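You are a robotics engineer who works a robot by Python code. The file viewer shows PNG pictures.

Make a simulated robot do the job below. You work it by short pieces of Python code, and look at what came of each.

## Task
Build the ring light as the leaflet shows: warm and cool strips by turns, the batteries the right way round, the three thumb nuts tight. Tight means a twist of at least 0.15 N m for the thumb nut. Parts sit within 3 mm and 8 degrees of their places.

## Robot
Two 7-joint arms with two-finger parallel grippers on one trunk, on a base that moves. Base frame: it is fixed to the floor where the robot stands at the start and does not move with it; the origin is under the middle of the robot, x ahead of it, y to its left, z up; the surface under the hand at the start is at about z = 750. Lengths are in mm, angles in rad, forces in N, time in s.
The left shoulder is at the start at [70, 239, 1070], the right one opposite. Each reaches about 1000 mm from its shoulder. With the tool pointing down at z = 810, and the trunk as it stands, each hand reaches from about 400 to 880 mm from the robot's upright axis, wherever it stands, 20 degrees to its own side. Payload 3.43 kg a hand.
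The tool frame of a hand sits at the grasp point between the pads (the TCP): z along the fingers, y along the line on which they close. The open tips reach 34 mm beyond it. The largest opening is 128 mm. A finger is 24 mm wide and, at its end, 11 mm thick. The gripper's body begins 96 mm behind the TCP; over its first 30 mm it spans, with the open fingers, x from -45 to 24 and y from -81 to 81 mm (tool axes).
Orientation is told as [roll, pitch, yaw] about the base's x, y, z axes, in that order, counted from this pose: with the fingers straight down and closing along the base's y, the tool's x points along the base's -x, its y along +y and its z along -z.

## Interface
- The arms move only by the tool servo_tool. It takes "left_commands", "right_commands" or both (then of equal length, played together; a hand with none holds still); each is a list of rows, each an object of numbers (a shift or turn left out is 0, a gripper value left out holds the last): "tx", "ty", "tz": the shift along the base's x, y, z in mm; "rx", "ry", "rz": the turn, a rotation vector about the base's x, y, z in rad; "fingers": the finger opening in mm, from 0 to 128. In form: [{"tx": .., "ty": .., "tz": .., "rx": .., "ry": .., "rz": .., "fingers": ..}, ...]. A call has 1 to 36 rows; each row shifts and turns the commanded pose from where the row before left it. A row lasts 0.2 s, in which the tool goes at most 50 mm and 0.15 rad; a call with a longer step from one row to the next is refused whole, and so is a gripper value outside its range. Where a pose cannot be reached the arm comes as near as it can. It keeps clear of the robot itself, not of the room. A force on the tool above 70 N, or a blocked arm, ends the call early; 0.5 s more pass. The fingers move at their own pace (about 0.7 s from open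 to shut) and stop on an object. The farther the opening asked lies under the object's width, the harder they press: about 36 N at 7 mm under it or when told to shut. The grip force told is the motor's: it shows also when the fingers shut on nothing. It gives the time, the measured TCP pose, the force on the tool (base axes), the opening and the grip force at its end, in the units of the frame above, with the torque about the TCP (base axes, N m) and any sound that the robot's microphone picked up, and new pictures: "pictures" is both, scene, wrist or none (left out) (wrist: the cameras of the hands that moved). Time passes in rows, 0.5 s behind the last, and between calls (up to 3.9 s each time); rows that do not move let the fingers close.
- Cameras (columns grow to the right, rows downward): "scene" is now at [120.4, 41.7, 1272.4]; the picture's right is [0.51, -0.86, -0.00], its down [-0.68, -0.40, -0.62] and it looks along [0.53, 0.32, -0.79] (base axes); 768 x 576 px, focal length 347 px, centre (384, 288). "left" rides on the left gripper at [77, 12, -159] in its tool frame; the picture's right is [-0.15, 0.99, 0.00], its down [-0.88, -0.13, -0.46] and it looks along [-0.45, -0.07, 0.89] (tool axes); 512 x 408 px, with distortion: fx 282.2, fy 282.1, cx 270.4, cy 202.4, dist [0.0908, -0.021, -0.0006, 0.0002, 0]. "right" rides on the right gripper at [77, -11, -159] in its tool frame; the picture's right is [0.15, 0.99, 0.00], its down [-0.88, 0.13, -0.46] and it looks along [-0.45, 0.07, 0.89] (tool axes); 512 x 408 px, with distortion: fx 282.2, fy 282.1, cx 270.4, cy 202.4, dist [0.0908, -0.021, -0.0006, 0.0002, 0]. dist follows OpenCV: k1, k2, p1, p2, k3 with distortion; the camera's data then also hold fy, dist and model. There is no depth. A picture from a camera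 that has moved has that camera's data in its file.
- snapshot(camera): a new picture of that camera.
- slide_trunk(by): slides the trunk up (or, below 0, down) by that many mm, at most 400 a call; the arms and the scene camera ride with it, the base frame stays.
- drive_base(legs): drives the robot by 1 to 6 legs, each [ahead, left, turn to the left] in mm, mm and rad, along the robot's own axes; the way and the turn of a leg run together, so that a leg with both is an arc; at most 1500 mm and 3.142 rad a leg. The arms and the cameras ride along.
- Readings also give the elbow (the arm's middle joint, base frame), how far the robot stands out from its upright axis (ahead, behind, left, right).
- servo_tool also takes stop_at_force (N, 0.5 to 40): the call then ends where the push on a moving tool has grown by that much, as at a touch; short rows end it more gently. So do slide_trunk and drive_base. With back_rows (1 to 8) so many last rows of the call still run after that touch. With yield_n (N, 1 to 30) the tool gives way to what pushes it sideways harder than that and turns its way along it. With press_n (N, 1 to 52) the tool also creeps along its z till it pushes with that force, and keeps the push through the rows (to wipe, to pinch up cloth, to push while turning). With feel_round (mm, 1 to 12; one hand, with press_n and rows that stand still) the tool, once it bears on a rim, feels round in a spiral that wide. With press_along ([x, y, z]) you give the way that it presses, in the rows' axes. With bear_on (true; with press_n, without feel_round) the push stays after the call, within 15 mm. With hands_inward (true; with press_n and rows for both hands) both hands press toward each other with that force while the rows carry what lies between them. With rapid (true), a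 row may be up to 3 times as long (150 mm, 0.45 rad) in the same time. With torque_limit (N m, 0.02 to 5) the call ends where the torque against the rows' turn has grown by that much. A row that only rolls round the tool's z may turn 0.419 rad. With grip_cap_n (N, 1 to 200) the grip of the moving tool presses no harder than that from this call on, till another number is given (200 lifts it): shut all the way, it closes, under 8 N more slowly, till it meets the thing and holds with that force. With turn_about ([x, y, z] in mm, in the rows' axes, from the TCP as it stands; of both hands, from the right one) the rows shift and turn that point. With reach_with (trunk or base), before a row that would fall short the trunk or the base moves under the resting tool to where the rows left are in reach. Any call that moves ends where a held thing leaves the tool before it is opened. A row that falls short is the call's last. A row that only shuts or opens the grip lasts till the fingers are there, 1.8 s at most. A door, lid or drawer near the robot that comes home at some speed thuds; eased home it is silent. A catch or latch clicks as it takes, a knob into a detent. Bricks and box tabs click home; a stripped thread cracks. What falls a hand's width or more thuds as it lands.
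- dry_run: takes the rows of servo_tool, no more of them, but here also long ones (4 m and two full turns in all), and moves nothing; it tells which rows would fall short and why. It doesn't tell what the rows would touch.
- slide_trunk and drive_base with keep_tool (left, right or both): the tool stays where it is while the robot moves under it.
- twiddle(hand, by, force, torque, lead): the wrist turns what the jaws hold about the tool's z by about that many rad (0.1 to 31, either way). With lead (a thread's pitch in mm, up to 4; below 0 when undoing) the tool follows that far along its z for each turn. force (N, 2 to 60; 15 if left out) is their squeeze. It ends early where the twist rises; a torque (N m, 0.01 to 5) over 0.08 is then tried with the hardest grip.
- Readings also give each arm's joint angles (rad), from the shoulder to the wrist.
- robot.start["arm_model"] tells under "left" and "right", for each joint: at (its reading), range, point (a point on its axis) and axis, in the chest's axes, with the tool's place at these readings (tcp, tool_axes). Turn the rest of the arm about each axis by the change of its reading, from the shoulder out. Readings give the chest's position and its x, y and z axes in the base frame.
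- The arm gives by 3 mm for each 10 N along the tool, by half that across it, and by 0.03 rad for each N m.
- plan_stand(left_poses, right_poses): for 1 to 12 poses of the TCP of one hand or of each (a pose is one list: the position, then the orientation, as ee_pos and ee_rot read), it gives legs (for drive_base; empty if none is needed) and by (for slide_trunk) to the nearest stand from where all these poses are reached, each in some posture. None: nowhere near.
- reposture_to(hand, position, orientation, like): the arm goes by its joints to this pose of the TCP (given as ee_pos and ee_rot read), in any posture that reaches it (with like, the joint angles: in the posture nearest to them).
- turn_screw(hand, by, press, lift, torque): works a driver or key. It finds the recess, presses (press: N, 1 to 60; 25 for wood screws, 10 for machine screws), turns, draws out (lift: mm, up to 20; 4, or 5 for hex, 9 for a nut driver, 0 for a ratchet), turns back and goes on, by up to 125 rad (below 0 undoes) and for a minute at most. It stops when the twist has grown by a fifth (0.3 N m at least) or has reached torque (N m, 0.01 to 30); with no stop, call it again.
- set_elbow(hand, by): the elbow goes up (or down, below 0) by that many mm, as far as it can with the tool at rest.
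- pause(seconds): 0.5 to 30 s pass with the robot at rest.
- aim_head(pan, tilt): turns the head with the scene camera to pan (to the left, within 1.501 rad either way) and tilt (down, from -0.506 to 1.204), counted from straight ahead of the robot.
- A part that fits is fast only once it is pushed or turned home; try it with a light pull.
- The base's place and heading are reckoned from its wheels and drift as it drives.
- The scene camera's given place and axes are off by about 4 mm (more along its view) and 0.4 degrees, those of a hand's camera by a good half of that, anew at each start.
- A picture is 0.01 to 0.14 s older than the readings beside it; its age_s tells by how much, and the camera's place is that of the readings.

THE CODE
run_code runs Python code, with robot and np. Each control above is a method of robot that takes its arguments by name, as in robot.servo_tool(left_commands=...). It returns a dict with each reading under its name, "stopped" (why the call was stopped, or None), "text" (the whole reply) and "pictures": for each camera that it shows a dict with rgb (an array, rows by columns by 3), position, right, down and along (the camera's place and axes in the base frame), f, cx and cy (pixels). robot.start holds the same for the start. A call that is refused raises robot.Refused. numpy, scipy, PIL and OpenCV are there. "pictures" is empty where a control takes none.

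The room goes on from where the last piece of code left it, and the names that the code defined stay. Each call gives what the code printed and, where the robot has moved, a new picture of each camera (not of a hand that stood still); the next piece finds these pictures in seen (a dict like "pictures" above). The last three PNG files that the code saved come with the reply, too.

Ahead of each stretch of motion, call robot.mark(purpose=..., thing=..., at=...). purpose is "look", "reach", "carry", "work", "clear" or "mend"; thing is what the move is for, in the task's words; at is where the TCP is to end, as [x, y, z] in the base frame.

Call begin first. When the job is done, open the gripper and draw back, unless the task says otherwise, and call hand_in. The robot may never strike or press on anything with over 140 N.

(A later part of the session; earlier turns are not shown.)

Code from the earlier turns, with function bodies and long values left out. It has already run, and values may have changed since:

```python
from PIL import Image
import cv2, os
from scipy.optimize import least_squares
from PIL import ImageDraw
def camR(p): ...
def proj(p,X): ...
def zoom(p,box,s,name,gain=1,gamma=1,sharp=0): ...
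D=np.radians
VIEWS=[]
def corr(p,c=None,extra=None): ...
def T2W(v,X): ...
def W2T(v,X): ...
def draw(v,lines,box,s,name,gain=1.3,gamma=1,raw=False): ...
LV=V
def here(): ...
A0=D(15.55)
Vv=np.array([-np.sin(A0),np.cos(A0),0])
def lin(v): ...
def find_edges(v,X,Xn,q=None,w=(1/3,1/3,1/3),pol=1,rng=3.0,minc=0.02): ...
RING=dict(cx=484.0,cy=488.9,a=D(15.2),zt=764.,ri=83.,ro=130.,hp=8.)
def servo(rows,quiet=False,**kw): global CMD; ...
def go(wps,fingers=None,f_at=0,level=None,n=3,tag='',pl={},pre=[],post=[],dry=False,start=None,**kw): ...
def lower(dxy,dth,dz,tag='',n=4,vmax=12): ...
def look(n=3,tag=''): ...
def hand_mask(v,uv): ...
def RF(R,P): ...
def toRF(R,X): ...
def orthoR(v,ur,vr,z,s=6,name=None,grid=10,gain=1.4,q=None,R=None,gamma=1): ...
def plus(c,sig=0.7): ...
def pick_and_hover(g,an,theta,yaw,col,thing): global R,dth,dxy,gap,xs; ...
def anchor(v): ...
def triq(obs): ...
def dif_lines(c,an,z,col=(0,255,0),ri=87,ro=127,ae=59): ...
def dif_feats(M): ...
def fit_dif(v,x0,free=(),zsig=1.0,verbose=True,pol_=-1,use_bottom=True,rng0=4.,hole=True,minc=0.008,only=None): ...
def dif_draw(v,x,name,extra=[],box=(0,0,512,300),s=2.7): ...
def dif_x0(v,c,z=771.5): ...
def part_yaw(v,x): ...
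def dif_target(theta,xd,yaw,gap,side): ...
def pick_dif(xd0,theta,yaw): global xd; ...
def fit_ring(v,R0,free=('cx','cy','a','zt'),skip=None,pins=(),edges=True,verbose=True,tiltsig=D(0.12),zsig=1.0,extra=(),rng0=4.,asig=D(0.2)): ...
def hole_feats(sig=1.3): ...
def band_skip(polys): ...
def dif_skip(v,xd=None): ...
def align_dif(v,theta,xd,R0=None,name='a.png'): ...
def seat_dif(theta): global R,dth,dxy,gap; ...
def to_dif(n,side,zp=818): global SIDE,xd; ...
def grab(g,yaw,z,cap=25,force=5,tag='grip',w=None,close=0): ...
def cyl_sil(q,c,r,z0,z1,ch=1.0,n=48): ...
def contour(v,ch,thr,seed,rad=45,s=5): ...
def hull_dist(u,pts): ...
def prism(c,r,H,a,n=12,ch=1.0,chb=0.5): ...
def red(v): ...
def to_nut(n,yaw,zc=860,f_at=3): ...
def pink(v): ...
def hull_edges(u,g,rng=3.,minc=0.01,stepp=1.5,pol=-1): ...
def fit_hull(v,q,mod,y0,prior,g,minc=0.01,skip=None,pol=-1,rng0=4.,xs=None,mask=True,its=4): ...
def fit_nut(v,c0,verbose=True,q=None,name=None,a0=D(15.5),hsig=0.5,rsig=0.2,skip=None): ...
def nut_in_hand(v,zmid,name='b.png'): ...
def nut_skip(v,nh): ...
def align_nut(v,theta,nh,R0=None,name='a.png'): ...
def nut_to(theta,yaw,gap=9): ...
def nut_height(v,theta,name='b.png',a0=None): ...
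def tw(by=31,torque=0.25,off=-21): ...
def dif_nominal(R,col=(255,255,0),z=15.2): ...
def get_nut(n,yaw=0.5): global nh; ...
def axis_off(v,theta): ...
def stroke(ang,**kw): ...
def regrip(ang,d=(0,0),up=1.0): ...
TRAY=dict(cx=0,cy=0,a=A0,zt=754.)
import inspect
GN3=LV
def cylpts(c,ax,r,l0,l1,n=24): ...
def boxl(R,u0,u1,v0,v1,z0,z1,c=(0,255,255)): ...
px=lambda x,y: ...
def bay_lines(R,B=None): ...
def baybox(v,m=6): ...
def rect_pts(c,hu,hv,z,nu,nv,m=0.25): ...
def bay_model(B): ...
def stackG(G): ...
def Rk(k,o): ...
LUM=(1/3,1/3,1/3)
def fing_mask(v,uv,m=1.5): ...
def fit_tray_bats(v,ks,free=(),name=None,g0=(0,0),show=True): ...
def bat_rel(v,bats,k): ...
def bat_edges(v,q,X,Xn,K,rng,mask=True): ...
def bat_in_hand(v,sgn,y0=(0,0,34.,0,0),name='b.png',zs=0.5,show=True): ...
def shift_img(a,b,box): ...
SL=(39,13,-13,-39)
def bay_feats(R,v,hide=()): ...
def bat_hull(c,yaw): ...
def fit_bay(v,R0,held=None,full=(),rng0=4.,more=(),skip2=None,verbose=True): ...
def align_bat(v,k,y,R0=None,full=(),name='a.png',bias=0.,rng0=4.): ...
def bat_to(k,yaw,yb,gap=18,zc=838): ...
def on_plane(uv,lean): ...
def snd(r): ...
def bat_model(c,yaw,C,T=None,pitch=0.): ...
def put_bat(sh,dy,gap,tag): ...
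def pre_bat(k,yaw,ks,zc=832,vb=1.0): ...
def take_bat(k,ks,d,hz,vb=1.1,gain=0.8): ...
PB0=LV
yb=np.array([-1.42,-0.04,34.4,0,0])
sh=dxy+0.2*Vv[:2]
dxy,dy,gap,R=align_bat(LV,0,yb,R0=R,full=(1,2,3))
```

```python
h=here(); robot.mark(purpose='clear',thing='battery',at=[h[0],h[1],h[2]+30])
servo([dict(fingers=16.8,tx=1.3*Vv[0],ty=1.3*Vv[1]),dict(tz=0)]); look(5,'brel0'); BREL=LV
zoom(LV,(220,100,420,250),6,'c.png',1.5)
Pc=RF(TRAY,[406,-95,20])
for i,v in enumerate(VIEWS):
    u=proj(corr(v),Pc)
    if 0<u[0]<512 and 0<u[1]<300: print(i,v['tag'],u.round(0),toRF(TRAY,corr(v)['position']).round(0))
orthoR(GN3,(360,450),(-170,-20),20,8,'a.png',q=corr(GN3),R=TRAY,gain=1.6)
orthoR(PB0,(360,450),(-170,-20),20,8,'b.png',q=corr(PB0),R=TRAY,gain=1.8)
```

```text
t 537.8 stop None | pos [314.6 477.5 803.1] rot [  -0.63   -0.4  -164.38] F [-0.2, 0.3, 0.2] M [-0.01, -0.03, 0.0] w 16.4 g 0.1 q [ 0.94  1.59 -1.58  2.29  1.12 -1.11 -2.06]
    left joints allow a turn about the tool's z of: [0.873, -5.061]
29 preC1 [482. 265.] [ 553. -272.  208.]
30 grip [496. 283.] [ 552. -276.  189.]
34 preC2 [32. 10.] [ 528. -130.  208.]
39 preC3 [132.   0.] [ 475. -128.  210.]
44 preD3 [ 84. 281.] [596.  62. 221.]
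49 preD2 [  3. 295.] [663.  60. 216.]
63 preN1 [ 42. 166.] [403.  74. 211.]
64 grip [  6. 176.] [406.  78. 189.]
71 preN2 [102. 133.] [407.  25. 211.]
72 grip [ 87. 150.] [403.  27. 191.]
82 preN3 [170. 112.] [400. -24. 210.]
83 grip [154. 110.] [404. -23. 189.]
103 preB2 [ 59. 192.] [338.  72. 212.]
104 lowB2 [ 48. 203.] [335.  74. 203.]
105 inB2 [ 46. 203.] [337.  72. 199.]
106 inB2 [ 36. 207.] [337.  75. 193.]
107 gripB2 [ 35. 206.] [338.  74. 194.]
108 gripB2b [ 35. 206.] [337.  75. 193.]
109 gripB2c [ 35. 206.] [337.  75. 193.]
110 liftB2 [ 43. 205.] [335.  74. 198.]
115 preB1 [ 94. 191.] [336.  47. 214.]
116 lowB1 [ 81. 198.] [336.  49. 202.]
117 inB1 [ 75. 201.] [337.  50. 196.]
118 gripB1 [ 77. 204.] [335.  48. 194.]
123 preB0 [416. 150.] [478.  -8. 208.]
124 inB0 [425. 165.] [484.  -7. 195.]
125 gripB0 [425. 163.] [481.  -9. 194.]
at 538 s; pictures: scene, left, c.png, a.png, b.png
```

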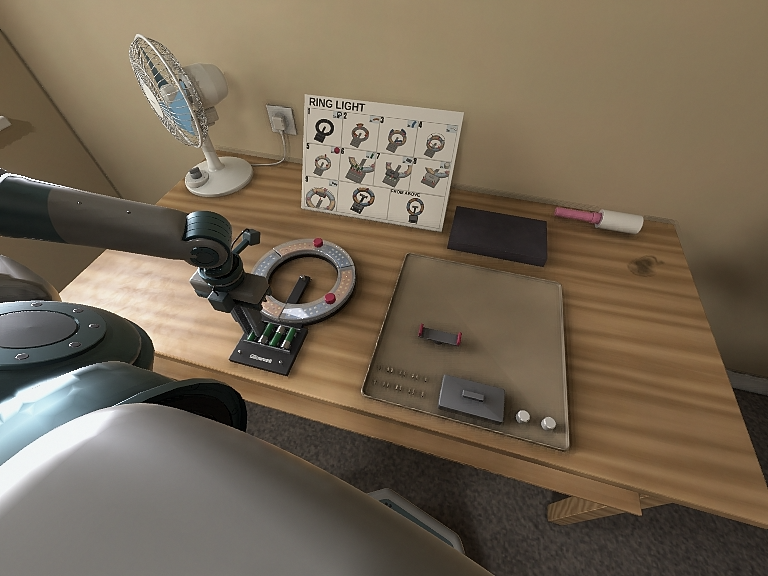

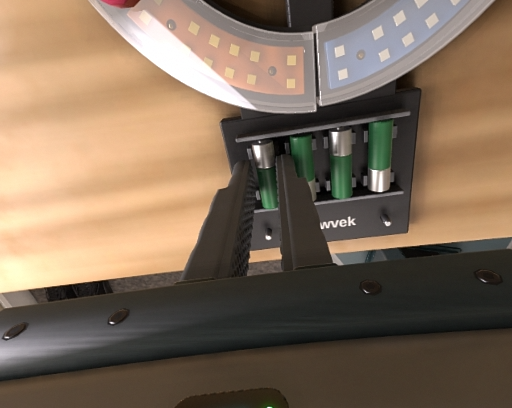

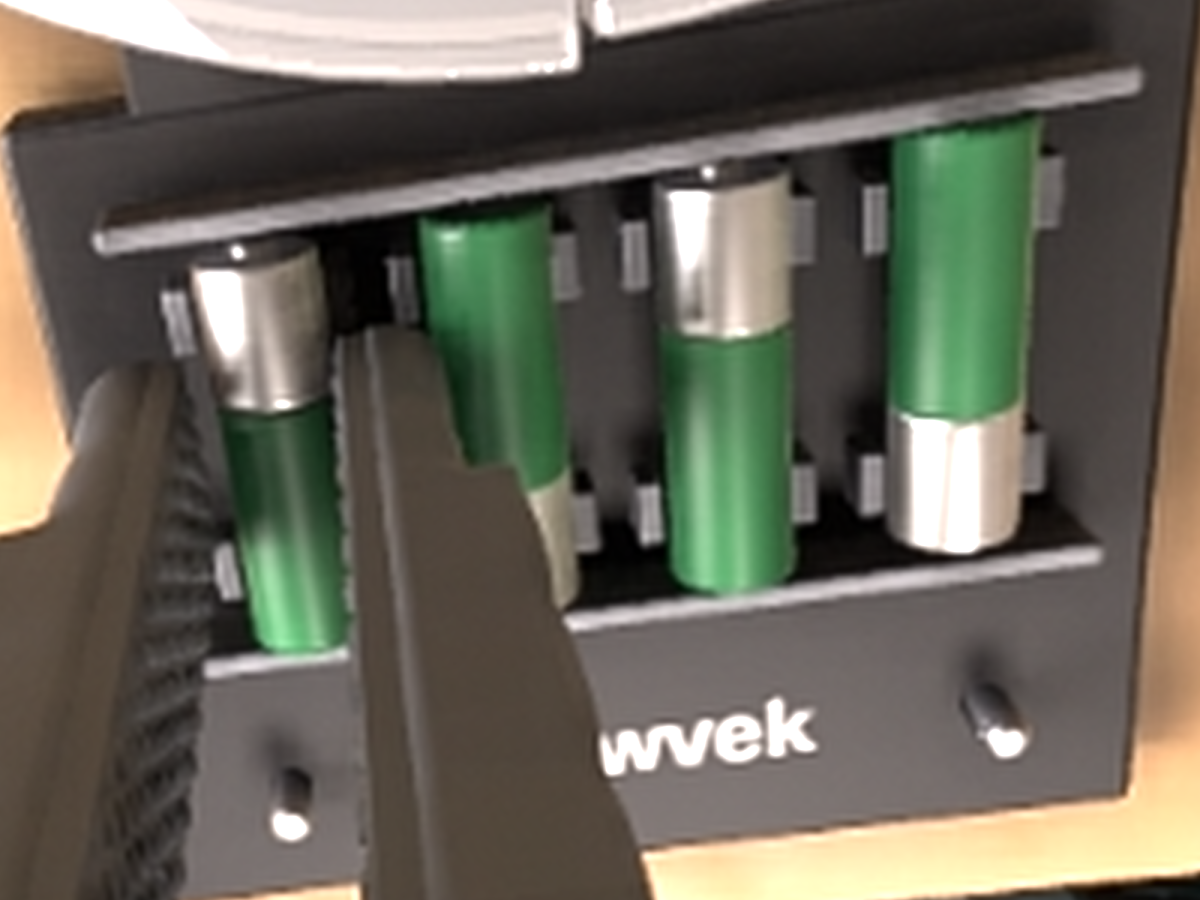

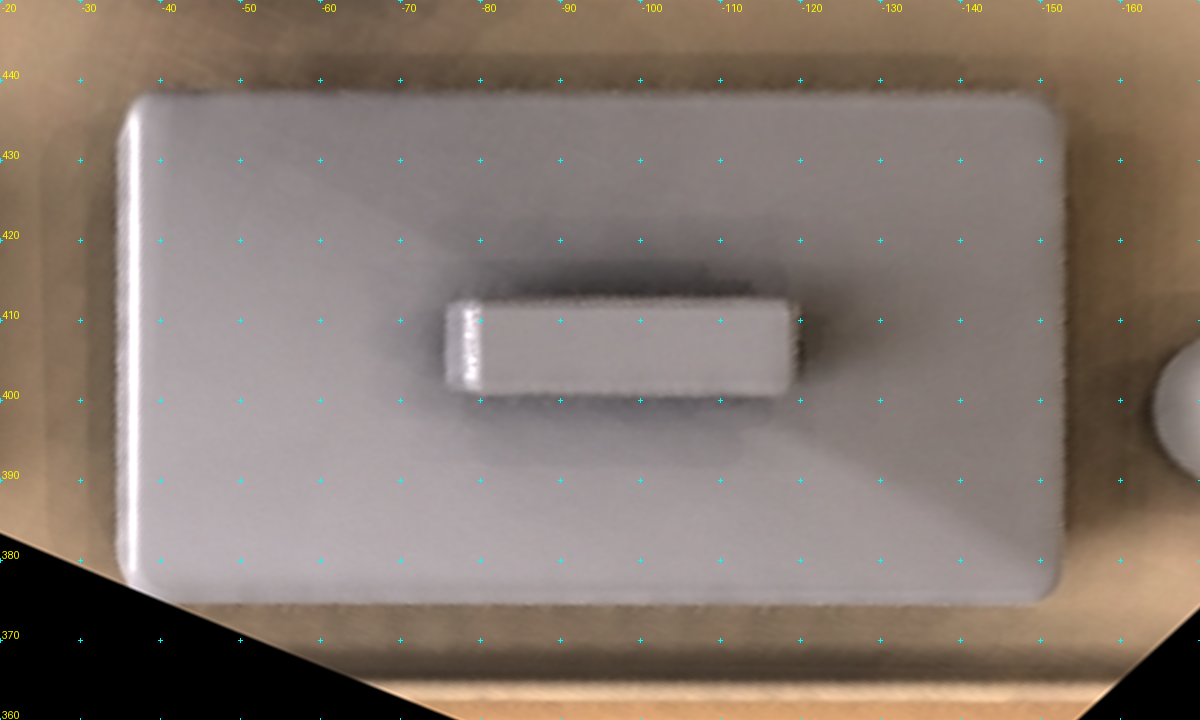

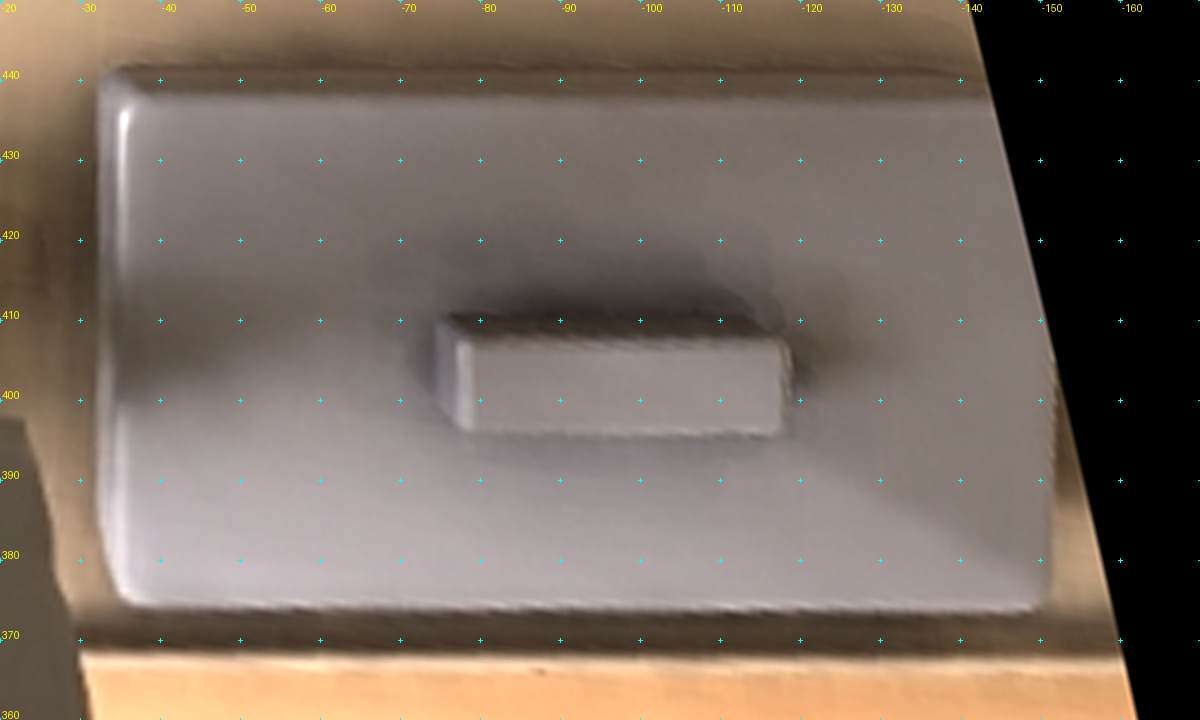

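```python
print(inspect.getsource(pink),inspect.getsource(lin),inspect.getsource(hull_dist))
def bluish(v):
    L=lin(v); return (L[...,2]-L[...,0])/(L[...,2]+L[...,0]+0.02)
_ph=np.linspace(0,np.pi/2,5)
_sp=np.array([[np.cos(a)*np.cos(b),np.sin(a)*np.cos(b),np.sin(b)] for a in _ph for b in _ph])
def rbox(a,b,z0,z1,r,rb=None):
    rb=r if rb is None else rb; P=[]
    for su in(1,-1):
        for sv in(1,-1):
            P.append((np.array([a-r,b-r,z1-r])+r*_sp)*[su,sv,1])
            P.append(np.c_[(a-r+(r-rb)*np.cos(np.repeat(_ph,5))+rb*_sp[:,0])*su,(b-r+(r-rb)*np.sin(np.repeat(_ph,5))+rb*_sp[:,1])*sv,z0+rb-rb*_sp[:,2]])
    return np.vstack(P)
ids=[71,72,82,83,115,117,123,125,44]
CV=dict(a=32.,b=58.5,H=19.,r=3.,z0=0.); ck=['a','b','H','r','z0']; c0=np.array([406.3,-93.5,0.]); off=np.zeros((len(ids),3))
def covP(C,c,o):
    Rr=dict(cx=0,cy=0,a=c[2]/100,zt=0); P=RF(Rr,rbox(C['a'],C['b'],C['z0'],C['H'],C['r']))+[c[0],c[1],0]+o; return RF(TRAY,P)
for it in range(4):
    ob=[]
    for k,i in enumerate(ids):
        v=VIEWS[i]; pts,n=hull_edges(proj(corr(v),covP(CV,c0,off[k])),bluish(v),4. if it<2 else 2.,0.02); ok=~hand_mask(v,pts); ob.append(pts[ok])
    def f(x):
        C=dict(zip(ck,x)); o=x[8:].reshape(-1,3); res=[o.ravel()/0.8]
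        for k,i in enumerate(ids): res.append(hull_dist(proj(corr(VIEWS[i]),covP(C,x[5:8],o[k])),ob[k])/0.6)
        return np.concatenate(res)
    s=least_squares(f,np.r_[[CV[k] for k in ck],c0,off.ravel()],loss='soft_l1'); CV=dict(zip(ck,s.x)); c0=s.x[5:8]; off=s.x[8:].reshape(-1,3)
sd=np.sqrt(np.diag(np.linalg.pinv(s.jac.T@s.jac))); print(CV,c0,sd[:8].round(2),off.round(1),[len(o) for o in ob],np.median(np.abs(s.fun))*.6)
for k,nm in((3,'a.png'),(7,'b.png'),(4,'c.png')):
    v=VIEWS[ids[k]]; q=corr(v); P=covP(CV,c0,off[k]); u=proj(q,P); idx=cv2.convexHull(u.astype(np.float32),returnPoints=False).ravel()
    b=(int(max(0,u[:,0].min()-8)),int(max(0,u[:,1].min()-8)),int(min(512,u[:,0].max()+8)),int(u[:,1].max()+8))
    draw(q,[(P[np.r_[idx,idx[0]]],(0,255,0))],b,5,nm,raw=True,gain=1.6)
```

```text
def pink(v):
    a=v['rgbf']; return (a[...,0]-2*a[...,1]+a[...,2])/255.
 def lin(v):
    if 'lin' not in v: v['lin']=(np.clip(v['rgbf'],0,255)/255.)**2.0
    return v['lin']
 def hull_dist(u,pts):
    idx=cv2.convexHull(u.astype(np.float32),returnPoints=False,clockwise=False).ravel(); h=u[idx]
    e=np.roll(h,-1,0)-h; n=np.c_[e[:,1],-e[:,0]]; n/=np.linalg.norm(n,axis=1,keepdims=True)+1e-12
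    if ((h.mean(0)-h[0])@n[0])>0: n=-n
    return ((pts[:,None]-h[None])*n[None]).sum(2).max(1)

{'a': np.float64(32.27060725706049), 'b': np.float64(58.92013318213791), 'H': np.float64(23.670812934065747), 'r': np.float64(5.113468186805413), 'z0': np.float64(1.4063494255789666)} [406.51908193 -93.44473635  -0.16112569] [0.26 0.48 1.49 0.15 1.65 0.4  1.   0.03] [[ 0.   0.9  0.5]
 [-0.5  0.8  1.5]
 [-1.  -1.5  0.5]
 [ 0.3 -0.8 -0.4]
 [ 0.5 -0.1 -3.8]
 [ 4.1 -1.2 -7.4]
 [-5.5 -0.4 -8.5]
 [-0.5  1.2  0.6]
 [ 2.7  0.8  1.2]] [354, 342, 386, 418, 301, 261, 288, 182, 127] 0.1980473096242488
at 538 s; pictures: a.png, b.png, c.png
```

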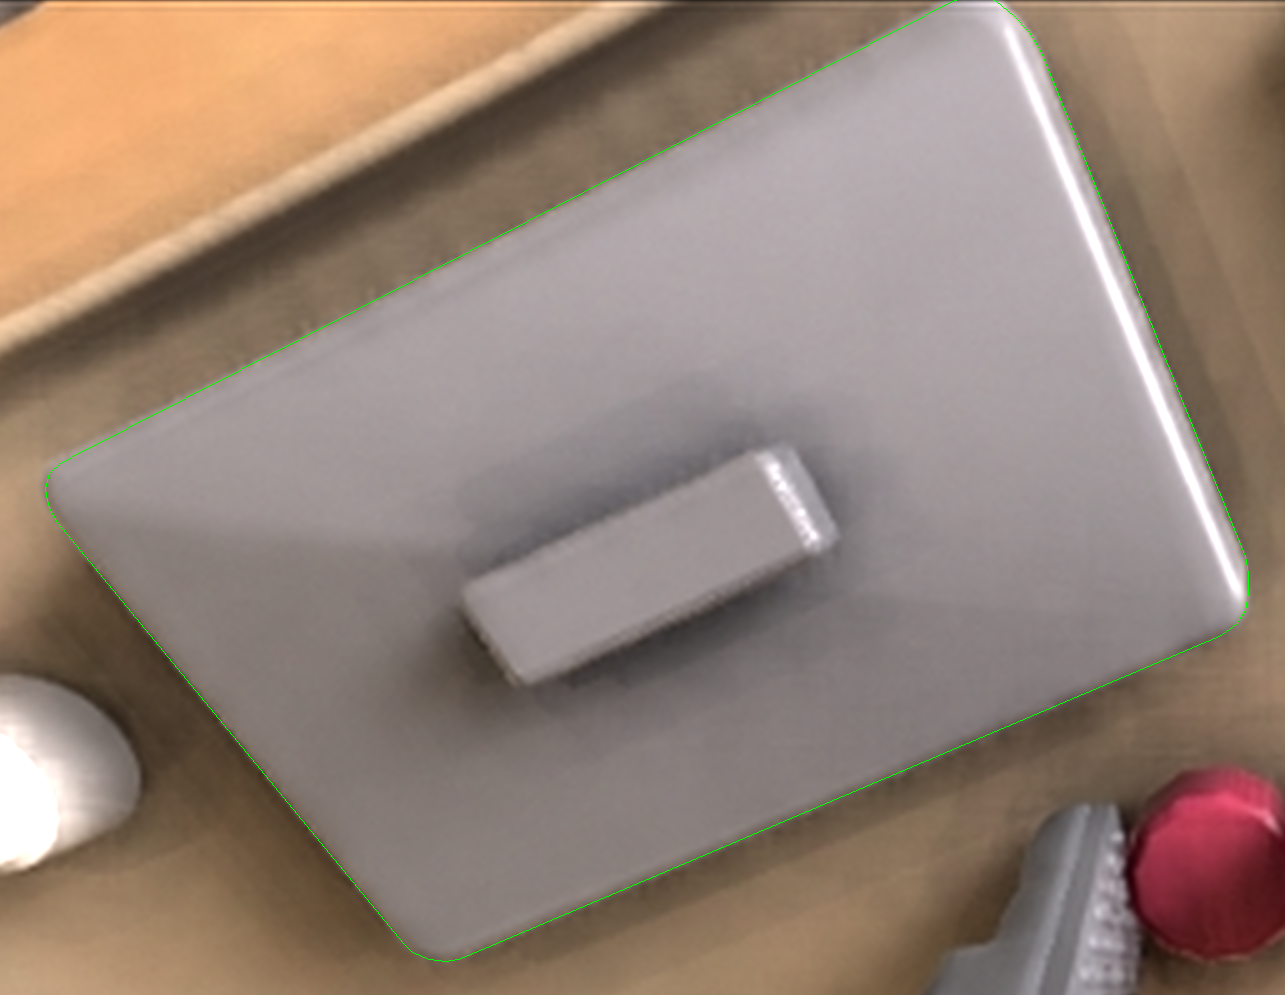

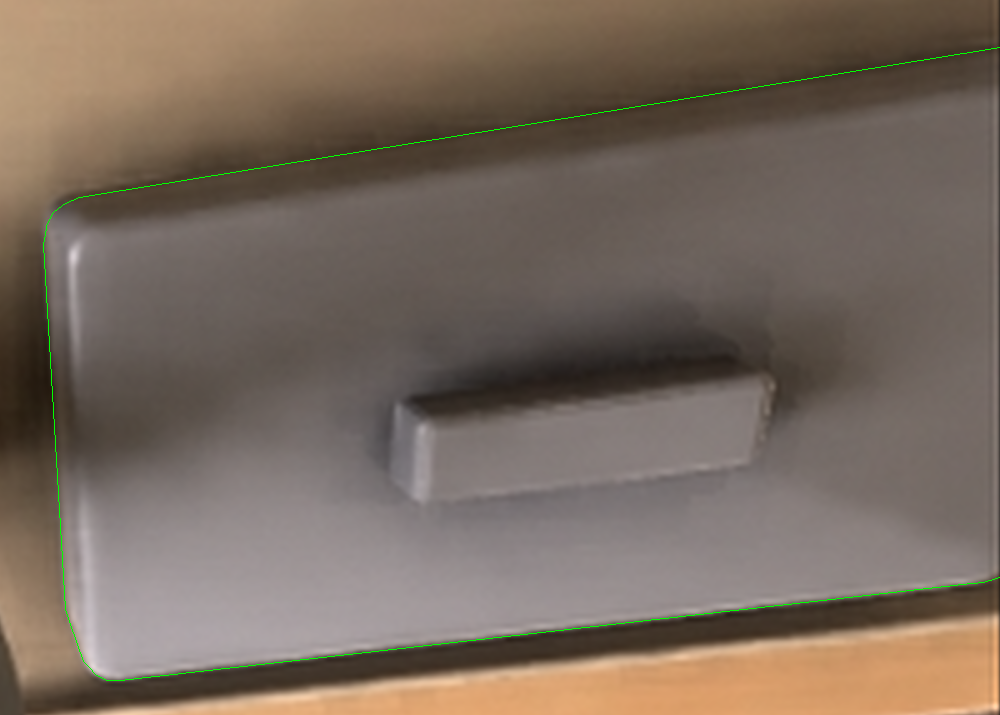

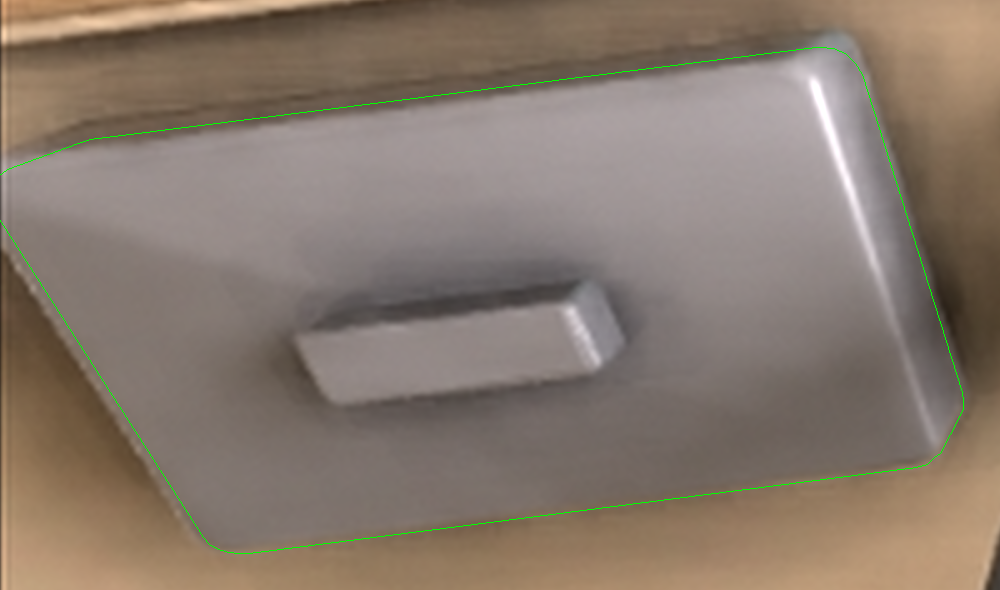

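```python
print([(i,v['tag']) for i,v in enumerate(VIEWS) if i>91 and 'R' in v])
T1=[i for i,v in enumerate(VIEWS) if i>91 and 'R' in v and abs(v['rpy'][2])<1]
T2=[i for i,v in enumerate(VIEWS) if i>91 and 'R' in v and abs(v['rpy'][2])>1]
def avg_ortho(ids,ur,vr,z,s):
    return np.mean([np.asarray(orthoR(VIEWS[i],ur,vr,z,s,None,grid=0,gain=1.3),float) for i in ids],0)
def gridsave(a,ur,vr,s,name,grid=10):
    I=Image.fromarray(np.clip(a,0,255).astype(np.uint8)); d=ImageDraw.Draw(I)
    for x in range(int(np.ceil(ur[0]/grid))*grid,int(ur[1])+1,grid):
        d.text((2,(ur[1]-x)*s-11),str(x),fill=(255,255,0))
        for y in range(int(np.ceil(vr[0]/grid))*grid,int(vr[1])+1,grid):
            a_,b=(vr[1]-y)*s,(ur[1]-x)*s; d.line([a_-2,b,a_+2,b],fill=(0,255,255)); d.line([a_,b-2,a_,b+2],fill=(0,255,255))
    for y in range(int(np.ceil(vr[0]/grid))*grid,int(vr[1])+1,grid): d.text(((vr[1]-y)*s+2,2),str(y),fill=(255,255,0))
    I.save(name)
ur,vr=(-245,-190),(-70,70)
gridsave(avg_ortho(T1,ur,vr,0,10),ur,vr,10,'a.png'); gridsave(avg_ortho(T2[3:],ur,vr,0,10),ur,vr,10,'b.png')
```

```text
[(98, 'bhov3'), (99, 'blow3'), (100, 'bin3'), (101, 'bpush3'), (111, 'bhov2'), (112, 'blow2'), (113, 'bin2'), (119, 'bhov1'), (120, 'blow1'), (121, 'bin1'), (126, 'bhov0'), (127, 'blow0'), (128, 'bin0'), (129, 'bin0b')]
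at 538 s; pictures: a.png, b.png
```

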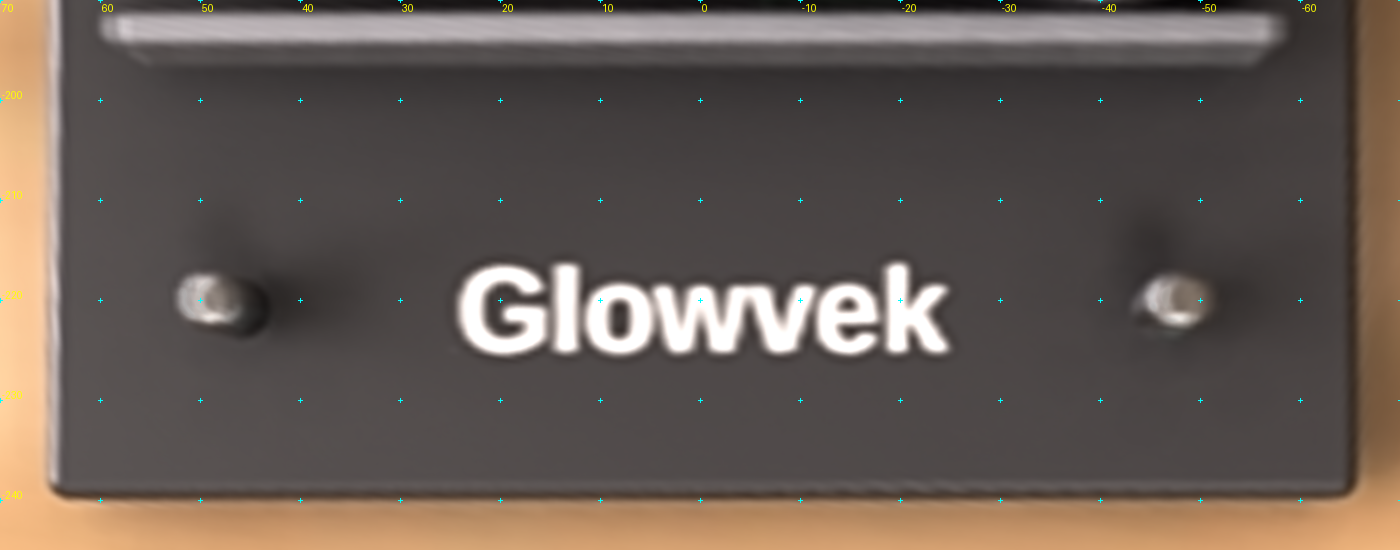

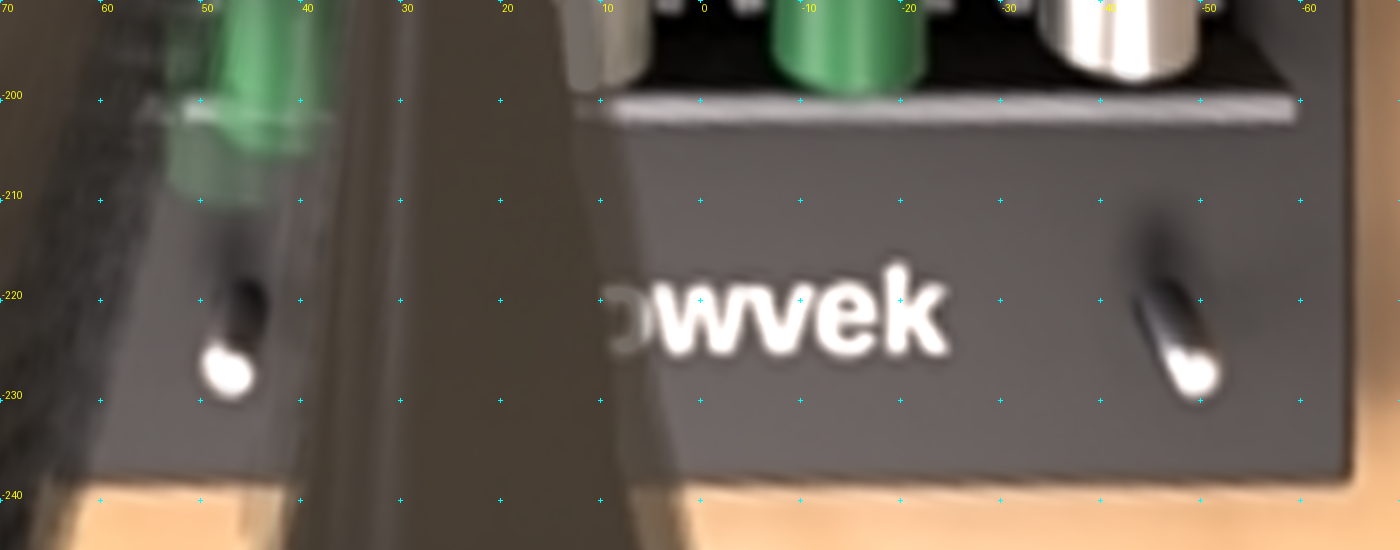

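```python
from scipy.ndimage import gaussian_filter
ur,vr=(-230,-212),(-30,30); s_=10
A=avg_ortho(T1,ur,vr,0,s_).mean(2)/1.3
A=np.mean([ (np.asarray(orthoR(VIEWS[i],ur,vr,0,s_,None,grid=0,gain=1.0),float).mean(2)/255)**2 for i in T1],0)
lev=(np.percentile(A,10)+np.percentile(A,97))/2
cs,_=cv2.findContours((A>lev).astype(np.uint8),cv2.RETR_EXTERNAL,cv2.CHAIN_APPROX_NONE)
gy,gx=np.gradient(gaussian_filter(A,3)); TP=[];TN=[]
for c in cs:
    for x,y in c[::9,0]:
        g=np.array([-gy[y,x],-gx[y,x]]); m=np.linalg.norm(g)
        if m<0.025: continue
        n=g/m; ok=True
        for t in(8,14,20):   # outside must stay dark
            yy,xx=int(y+n[0]*t),int(x+n[1]*t)
            if 0<=yy<A.shape[0] and 0<=xx<A.shape[1] and A[yy,xx]>lev*0.8: ok=False
        if ok: TP.append([ur[1]-(y+.5)/s_-0.05*n[0],vr[1]-(x+.5)/s_-0.05*n[1],0]); TN.append([n[0]*.5,n[1]*.5,0])
TP=np.array(TP);TN=np.array(TN); print(len(TP))
TEXT=[(TP,TN,0.5,False,dict(w=LUM,minc=0.05))]
PL=dict(u0=-239.5,u1=-129.,b=65.5,r=2.5,T=12.)
def plate_feats(c,P=None,far=False):
    P=P or PL; F=[]; r=P['r']
    for nrm,pos,ts in (((-1,0),-P['u0'],np.linspace(-58,58,20)),((0,1),P['b'],np.linspace(-233,-137,16)),((0,-1),P['b'],np.linspace(-233,-137,16))):
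        nrm=np.array(nrm,float); tg=np.abs(nrm[::-1]); dc=c[:2]@nrm-pos; ang=np.arctan2(-dc,c[2])   # >0: camera inside
        zc=-r if ang>0 else -P['T']+r
        off=pos-r+r*np.cos(ang); z=zc+r*np.sin(ang)
        X=np.c_[nrm*off+ts[:,None]*tg,np.full(len(ts),z)]
        F.append((X,np.r_[nrm*np.cos(ang),np.sin(ang)]*.5,0.6 if ang>0.03 else 1.2,False,dict(w=(1,0,-1),minc=0.01)))
    return F
for i in T1[::2]+T2[::2]+[33,23,91,87]:
    v=VIEWS[i]; R=v['R']; c=toRF(R,v['q']['position']); out=[]
    for F in plate_feats(c):
        X=RF(R,F[0]); u,n,ok=find_edges(v,X,RF(R,F[0]+F[1]),v['q'],w=F[4]['w'],minc=0.01,rng=3); ok&=~hand_mask(v,u)
        e=((u-proj(v['q'],X))*n).sum(1)[ok]; out.append((int(ok.sum()),float(np.median(e).round(2)) if len(e) else None,F[2]))
    print(i,c.round(0),out)
```

```text
141
98 [-240.  -23.  214.] [(20, 1.1, 1.2), (16, 0.8, 0.6), (11, 1.3, 0.6)]
100 [-240.  -26.  195.] [(20, 1.2, 1.2), (16, 1.1, 0.6), (10, 1.4, 0.6)]
111 [-241.    4.  215.] [(20, 1.0, 1.2), (16, 0.55, 0.6), (15, 1.2, 0.6)]
113 [-240.    2.  195.] [(20, 1.1, 1.2), (16, 0.8, 0.6), (15, 1.3, 0.6)]
119 [-95.   2. 213.] [(8, 0.4, 0.6), (8, 0.5, 0.6), (16, 1.2, 0.6)]
121 [-95.  -3. 195.] [(7, 0.5, 0.6), (10, 0.6, 0.6), (16, 1.5, 0.6)]
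127 [-92.  22. 207.] [(12, 0.5, 0.6), (4, 0.7, 0.6), (16, 1.45, 0.6)]
129 [-94.  23. 195.] [(12, 0.6, 0.6), (4, 0.7, 0.6), (16, 1.25, 0.6)]
33 [-115.   17.  189.] [(9, -0.4, 0.6), (0, None, 0.6), (16, 0.9, 0.6)]
23 [-140.   -7.  188.] [(3, -0.6, 0.6), (16, 0.45, 0.6), (0, None, 0.6)]
91 [ -3. -37. 206.] [(11, -0.3, 0.6), (0, None, 0.6), (16, 0.2, 0.6)]
87 [ -97. -150.  210.] [(0, None, 0.6), (8, 0.7, 0.6), (14, 0.45, 1.2)]
at 538 s; pictures: none, as the robot has not moved
```

```python
PL.update(u0=-239.8,b=65.9)
def plate_feats(c,P=None,sig=1.0):
    P=P or PL; F=[]; r=P['r']
    for nrm,pos,ts in (((-1,0),-P['u0'],np.linspace(-58,58,20)),((0,1),P['b'],np.linspace(-233,-137,16)),((0,-1),P['b'],np.linspace(-233,-137,16))):
        nrm=np.array(nrm,float); tg=np.abs(nrm[::-1]); dc=c[:2]@nrm-pos; ang=np.arctan2(-dc,c[2])
        zc=-r if ang>0 else -P['T']+r
        off=pos-r+r*np.cos(ang); z=zc+r*np.sin(ang)
        X=np.c_[nrm*off+ts[:,None]*tg,np.full(len(ts),z)]
        F.append((X,np.r_[nrm*np.cos(ang),np.sin(ang)]*.5,sig if ang>0.03 else 2*sig,False,dict(w=(1,0,0),minc=0.02)))
    return F
def hull_skip(q,sets,m=2.5):
    hs=[cv2.convexHull(proj(q,S).astype(np.float32)) for S in sets]
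    def sk(uv):
        bad=np.zeros(len(uv),bool)
        for h in hs: bad|=np.array([cv2.pointPolygonTest(h,(float(a),float(b)),True)>-m for a,b in uv],bool)
        return bad
    return sk
def fit_plate(v,R0,sets=(),bay=True,more=(),rng0=5.,verbose=True):
    q=corr(v); c=toRF(R0,q['position']); sk=hull_skip(q,list(sets))
    bf=[]
    if bay:
        bsk=hull_skip(q,[bat_hull(RF(R0,[-168,s,7.1]),R0['a']) for s in SL],1.5)
        bf=[F[:4]+(dict(F[4],skip=bsk),) for F in bay_feats(R0,v,(0,1,2,3))]
    R,q,tl=fit_ring(v,R0,skip=sk,extra=plate_feats(c)+list(more),edges=False,rng0=rng0,verbose=False)
    R,q,tl=fit_ring(v,R,skip=sk,extra=plate_feats(c,sig=1.5)+TEXT+bf+list(more),edges=False,rng0=2.2,verbose=verbose)
    return R,q,tl
for i in (98,112,120,127,91,33,23,84):
    v=dict(VIEWS[i]); Rb=v['R']; qb=v['q']; P=[-168,0,0]
    R,q,tl=fit_plate(v,dict(RING,a=D(15.6),cy=486.5,zt=761.3),bay=False,verbose=False)
    print(i,'bay centre in camera, difference',(camR(q)@(RF(R,P)-q['position'])-camR(qb)@(RF(Rb,P)-qb['position'])).round(2),(RF(R,P)-RF(Rb,P)).round(2),np.degrees(R['a']-Rb['a']).round(2),R['sd'].round(3))
```

```text
98 bay centre in camera, difference [-0.13  0.    0.06] [ 0.02 -0.05 -0.  ] -0.12 [0.168 0.448 0.002 0.496]
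112 bay centre in camera, difference [-0.2  -0.02  0.21] [ 0.08 -0.16 -0.19] -0.17 [0.16  0.409 0.002 0.437]
120 bay centre in camera, difference [ 0.39 -0.09 -0.49] [ 0.37 -0.34  0.39] -0.28 [0.398 0.736 0.003 0.565]
127 bay centre in camera, difference [-0.07 -0.27 -1.62] [1.01 0.21 1.3 ] -0.38 [0.437 0.692 0.003 0.631]
91 bay centre in camera, difference [-0.27 -0.45  0.46] [-0.19  0.27 -0.58] -0.03 [0.631 0.642 0.003 0.664]
33 bay centre in camera, difference [0.59 0.25 0.01] [0.62 0.17 0.09] 0.07 [0.38  0.654 0.003 0.663]
23 bay centre in camera, difference [-0.54 -0.28  0.17] [ 0.44 -0.35 -0.31] -0.16 [0.757 0.86  0.004 0.992]
84 bay centre in camera, difference [0.64 0.38 0.7 ] [-0.39  0.85 -0.43] -0.07 [0.758 0.941 0.004 0.867]
at 538 s; pictures: none, as the robot has not moved
```

```python
h=here(); g=RF(TRAY,[406.4,-93.3,0])[:2]; yaw=A0-np.pi/2
robot.mark(purpose='reach',thing='battery cover',at=[g[0],g[1],810])
go([[h[0],h[1],852,h[3]],[*g,852,yaw],[*g,828,yaw]],fingers=26,f_at=4,pl=dict(acc=2.5),post=[dict(tz=0)],n=5,tag='preCov')
PCV=LV
CVM=dict(a=32.2,b=58.8,H=22.,r=4.5)
def cov_pts(c,a,M=None):
    M=M or CVM; return RF(dict(cx=c[0],cy=c[1],a=a,zt=c[2]),rbox(M['a'],M['b'],0,M['H'],M['r']))
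def draw_hull(q,Ps,box,s,name,extra=[],gain=1.5):
    L=[]
    for P in Ps:
        idx=cv2.convexHull(proj(q,P).astype(np.float32),returnPoints=False).ravel(); L.append((P[np.r_[idx,idx[0]]],(0,255,0)))
    draw(q,L+extra,box,s,name,raw=True,gain=gain)
Rc=dict(cx=g[0],cy=g[1],a=A0,zt=754)
draw_hull(corr(LV),[cov_pts([*g,754],A0)],(180,60,350,260),6,'a.png',extra=boxl(Rc,-5.8,5.8,-19.5,19.5,22,31))
```

```text
t 542.0 stop None | pos [416.3  23.5 828.1] rot [ -0.34  -0.34 -74.37] F [-0.1, 0.5, -0.4] M [0.02, 0.0, 0.0] w 25.3 g 0.1 q [ 1.09  0.37 -1.5   2.14  1.14 -1.71  0.42]
    left joints allow a turn about the tool's z of: [3.665, -2.618]
  err [-0.24  4.44  0.1 ] 0.08 rows 16 tilt [-0.42  0.24]
at 542 s; pictures: scene, left, a.png
```

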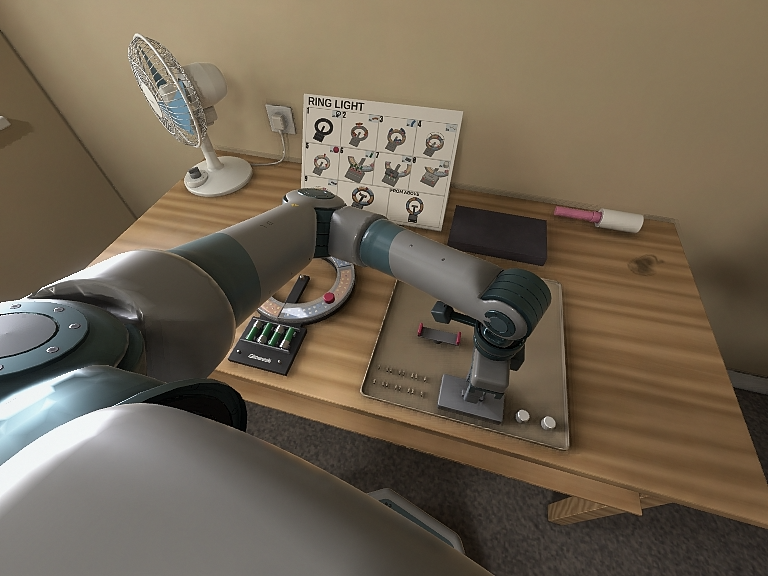

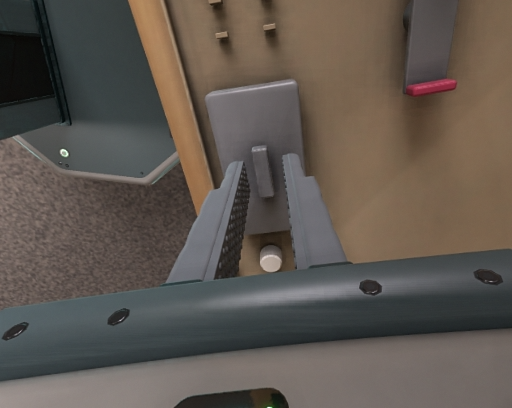

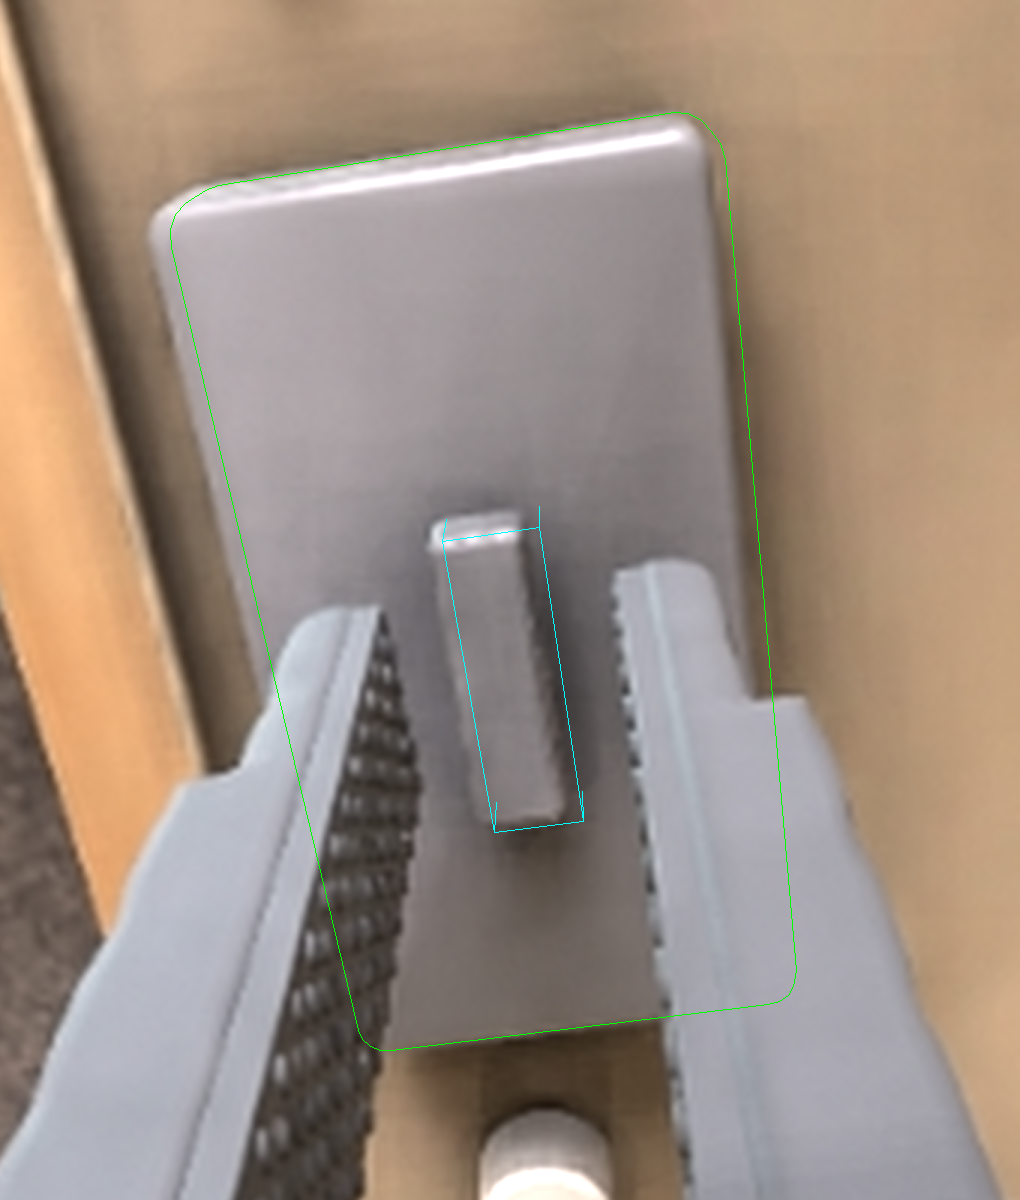

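```python
def fit_cov(v,c0,a0,name='a.png',zs=0.8,g=None):
    q=corr(v); mod=lambda y:cov_pts([y[0],y[1],y[2]],y[3])
    y,pts,e=fit_hull(v,q,mod,[*c0,a0],lambda y:np.r_[(y[2]-c0[2])/zs],bluish(v) if g is None else g,0.02,xs=np.r_[1,1,1,.02],rng0=5.)
    print('cover',y[:3].round(2),np.degrees(y[3]).round(2),len(pts),e.round(2),'in tool',W2T(v,y[:3]).round(2))
    if name: draw_hull(q,[mod(y)],(180,50,350,260),6,name,extra=boxl(dict(cx=y[0],cy=y[1],zt=y[2],a=y[3]),-5.5,5.5,-19.5,19.5,22,31))
    return y
yc=fit_cov(LV,[*g,754],A0)
```

```text
cover [414.43  18.89 755.28] 15.47 187 0.1 in tool [-3.49 -2.61 72.86]
at 542 s; pictures: a.png
```

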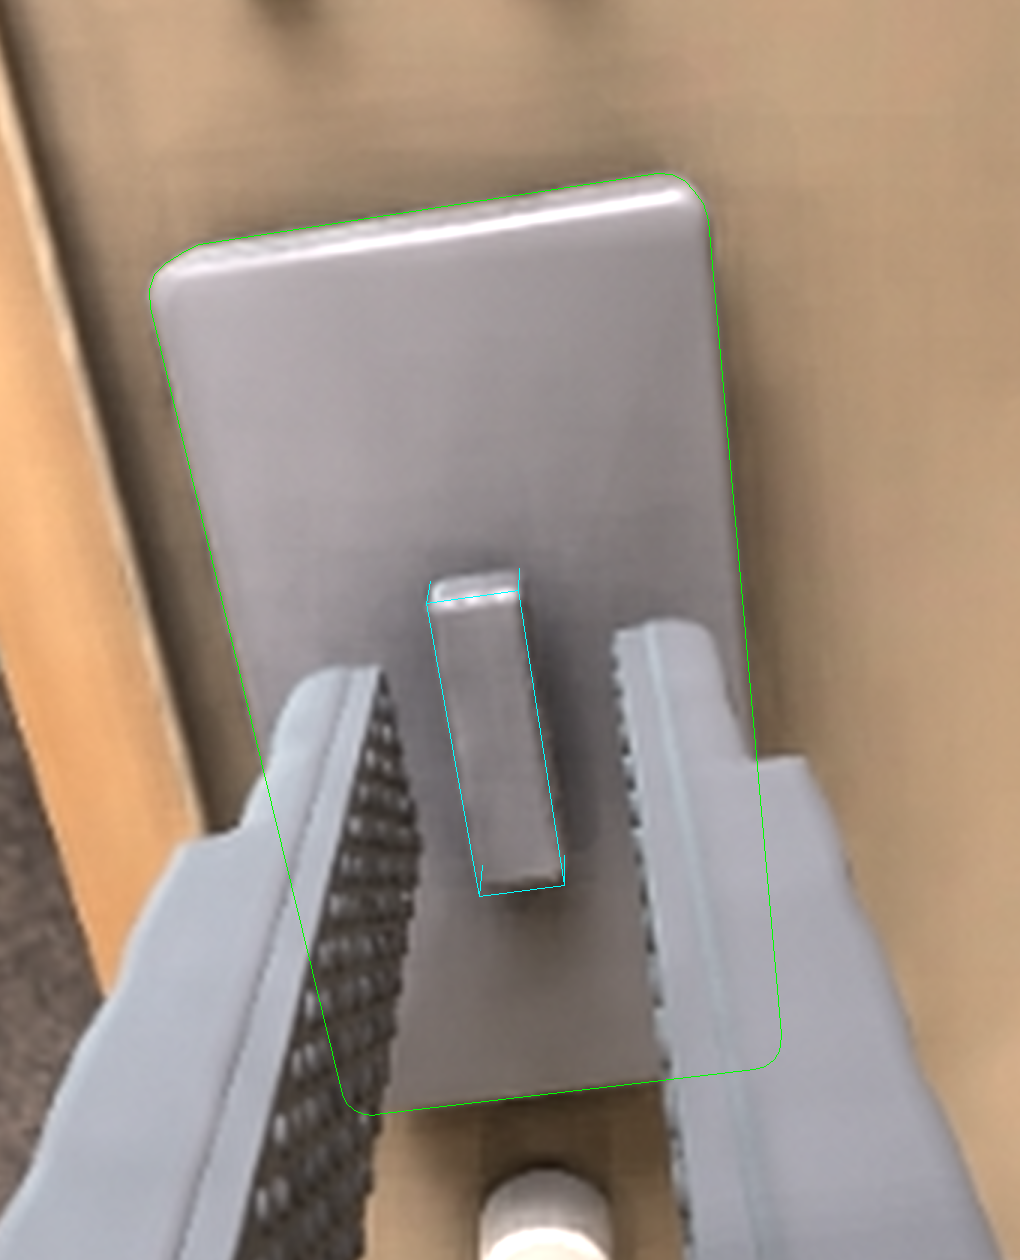

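```python
d=yc[:2]-T2W(LV,[0,0,45.])[:2]; d=d*0.85
r=servo([dict(tx=d[0]/2,ty=d[1]/2,tz=-4)]*2+[dict(tz=-4)]+[dict(tz=-2.5)]*5,stop_at_force=3); look(3,'touchCov'); TCV=LV
if r['stopped']:
    servo([dict(tz=0.7,fingers=0),dict(tz=0),dict(tz=0),dict(tz=0)],grip_cap_n=25); look(5,'gripCov'); GCV=LV
yc=fit_cov(LV,[yc[0],yc[1],754.5],yc[3])
```

```text
t 544.2 stop stopped in row 8 (left hand): the force on the tool changed by as much as was asked; the commanded pose now lies on the row's line, as far along as the tool got | pos [415.   18.9 808.5] rot [ -0.34  -0.34 -74.37] F [-0.4, 0.1, 0.2] M [0.01, 0.0, 0.0] w 25.3 g 0.1 q [ 1.06  0.36 -1.52  2.11  1.09 -1.68  0.41]
    left joints allow a turn about the tool's z of: [3.665, -2.793] | stopped in row 8 (left hand): the force on the tool changed by as much as was asked; the commanded pose now lies on the row's line, as far along as the tool got
t 545.5 stop None | pos [414.9  18.5 808.8] rot [ -0.46  -0.11 -74.43] F [-0.1, 0.2, 0.1] M [-0.02, 0.0, 0.01] w 11.0 g 23.2 q [ 1.06  0.35 -1.52  2.11  1.1  -1.69  0.41]
    left joints allow a turn about the tool's z of: [3.665, -2.793]
cover [414.66  18.28 756.08] 15.46 218 0.1 in tool [-0.04  0.13 52.72]
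at 546 s; pictures: scene, left, a.png
```

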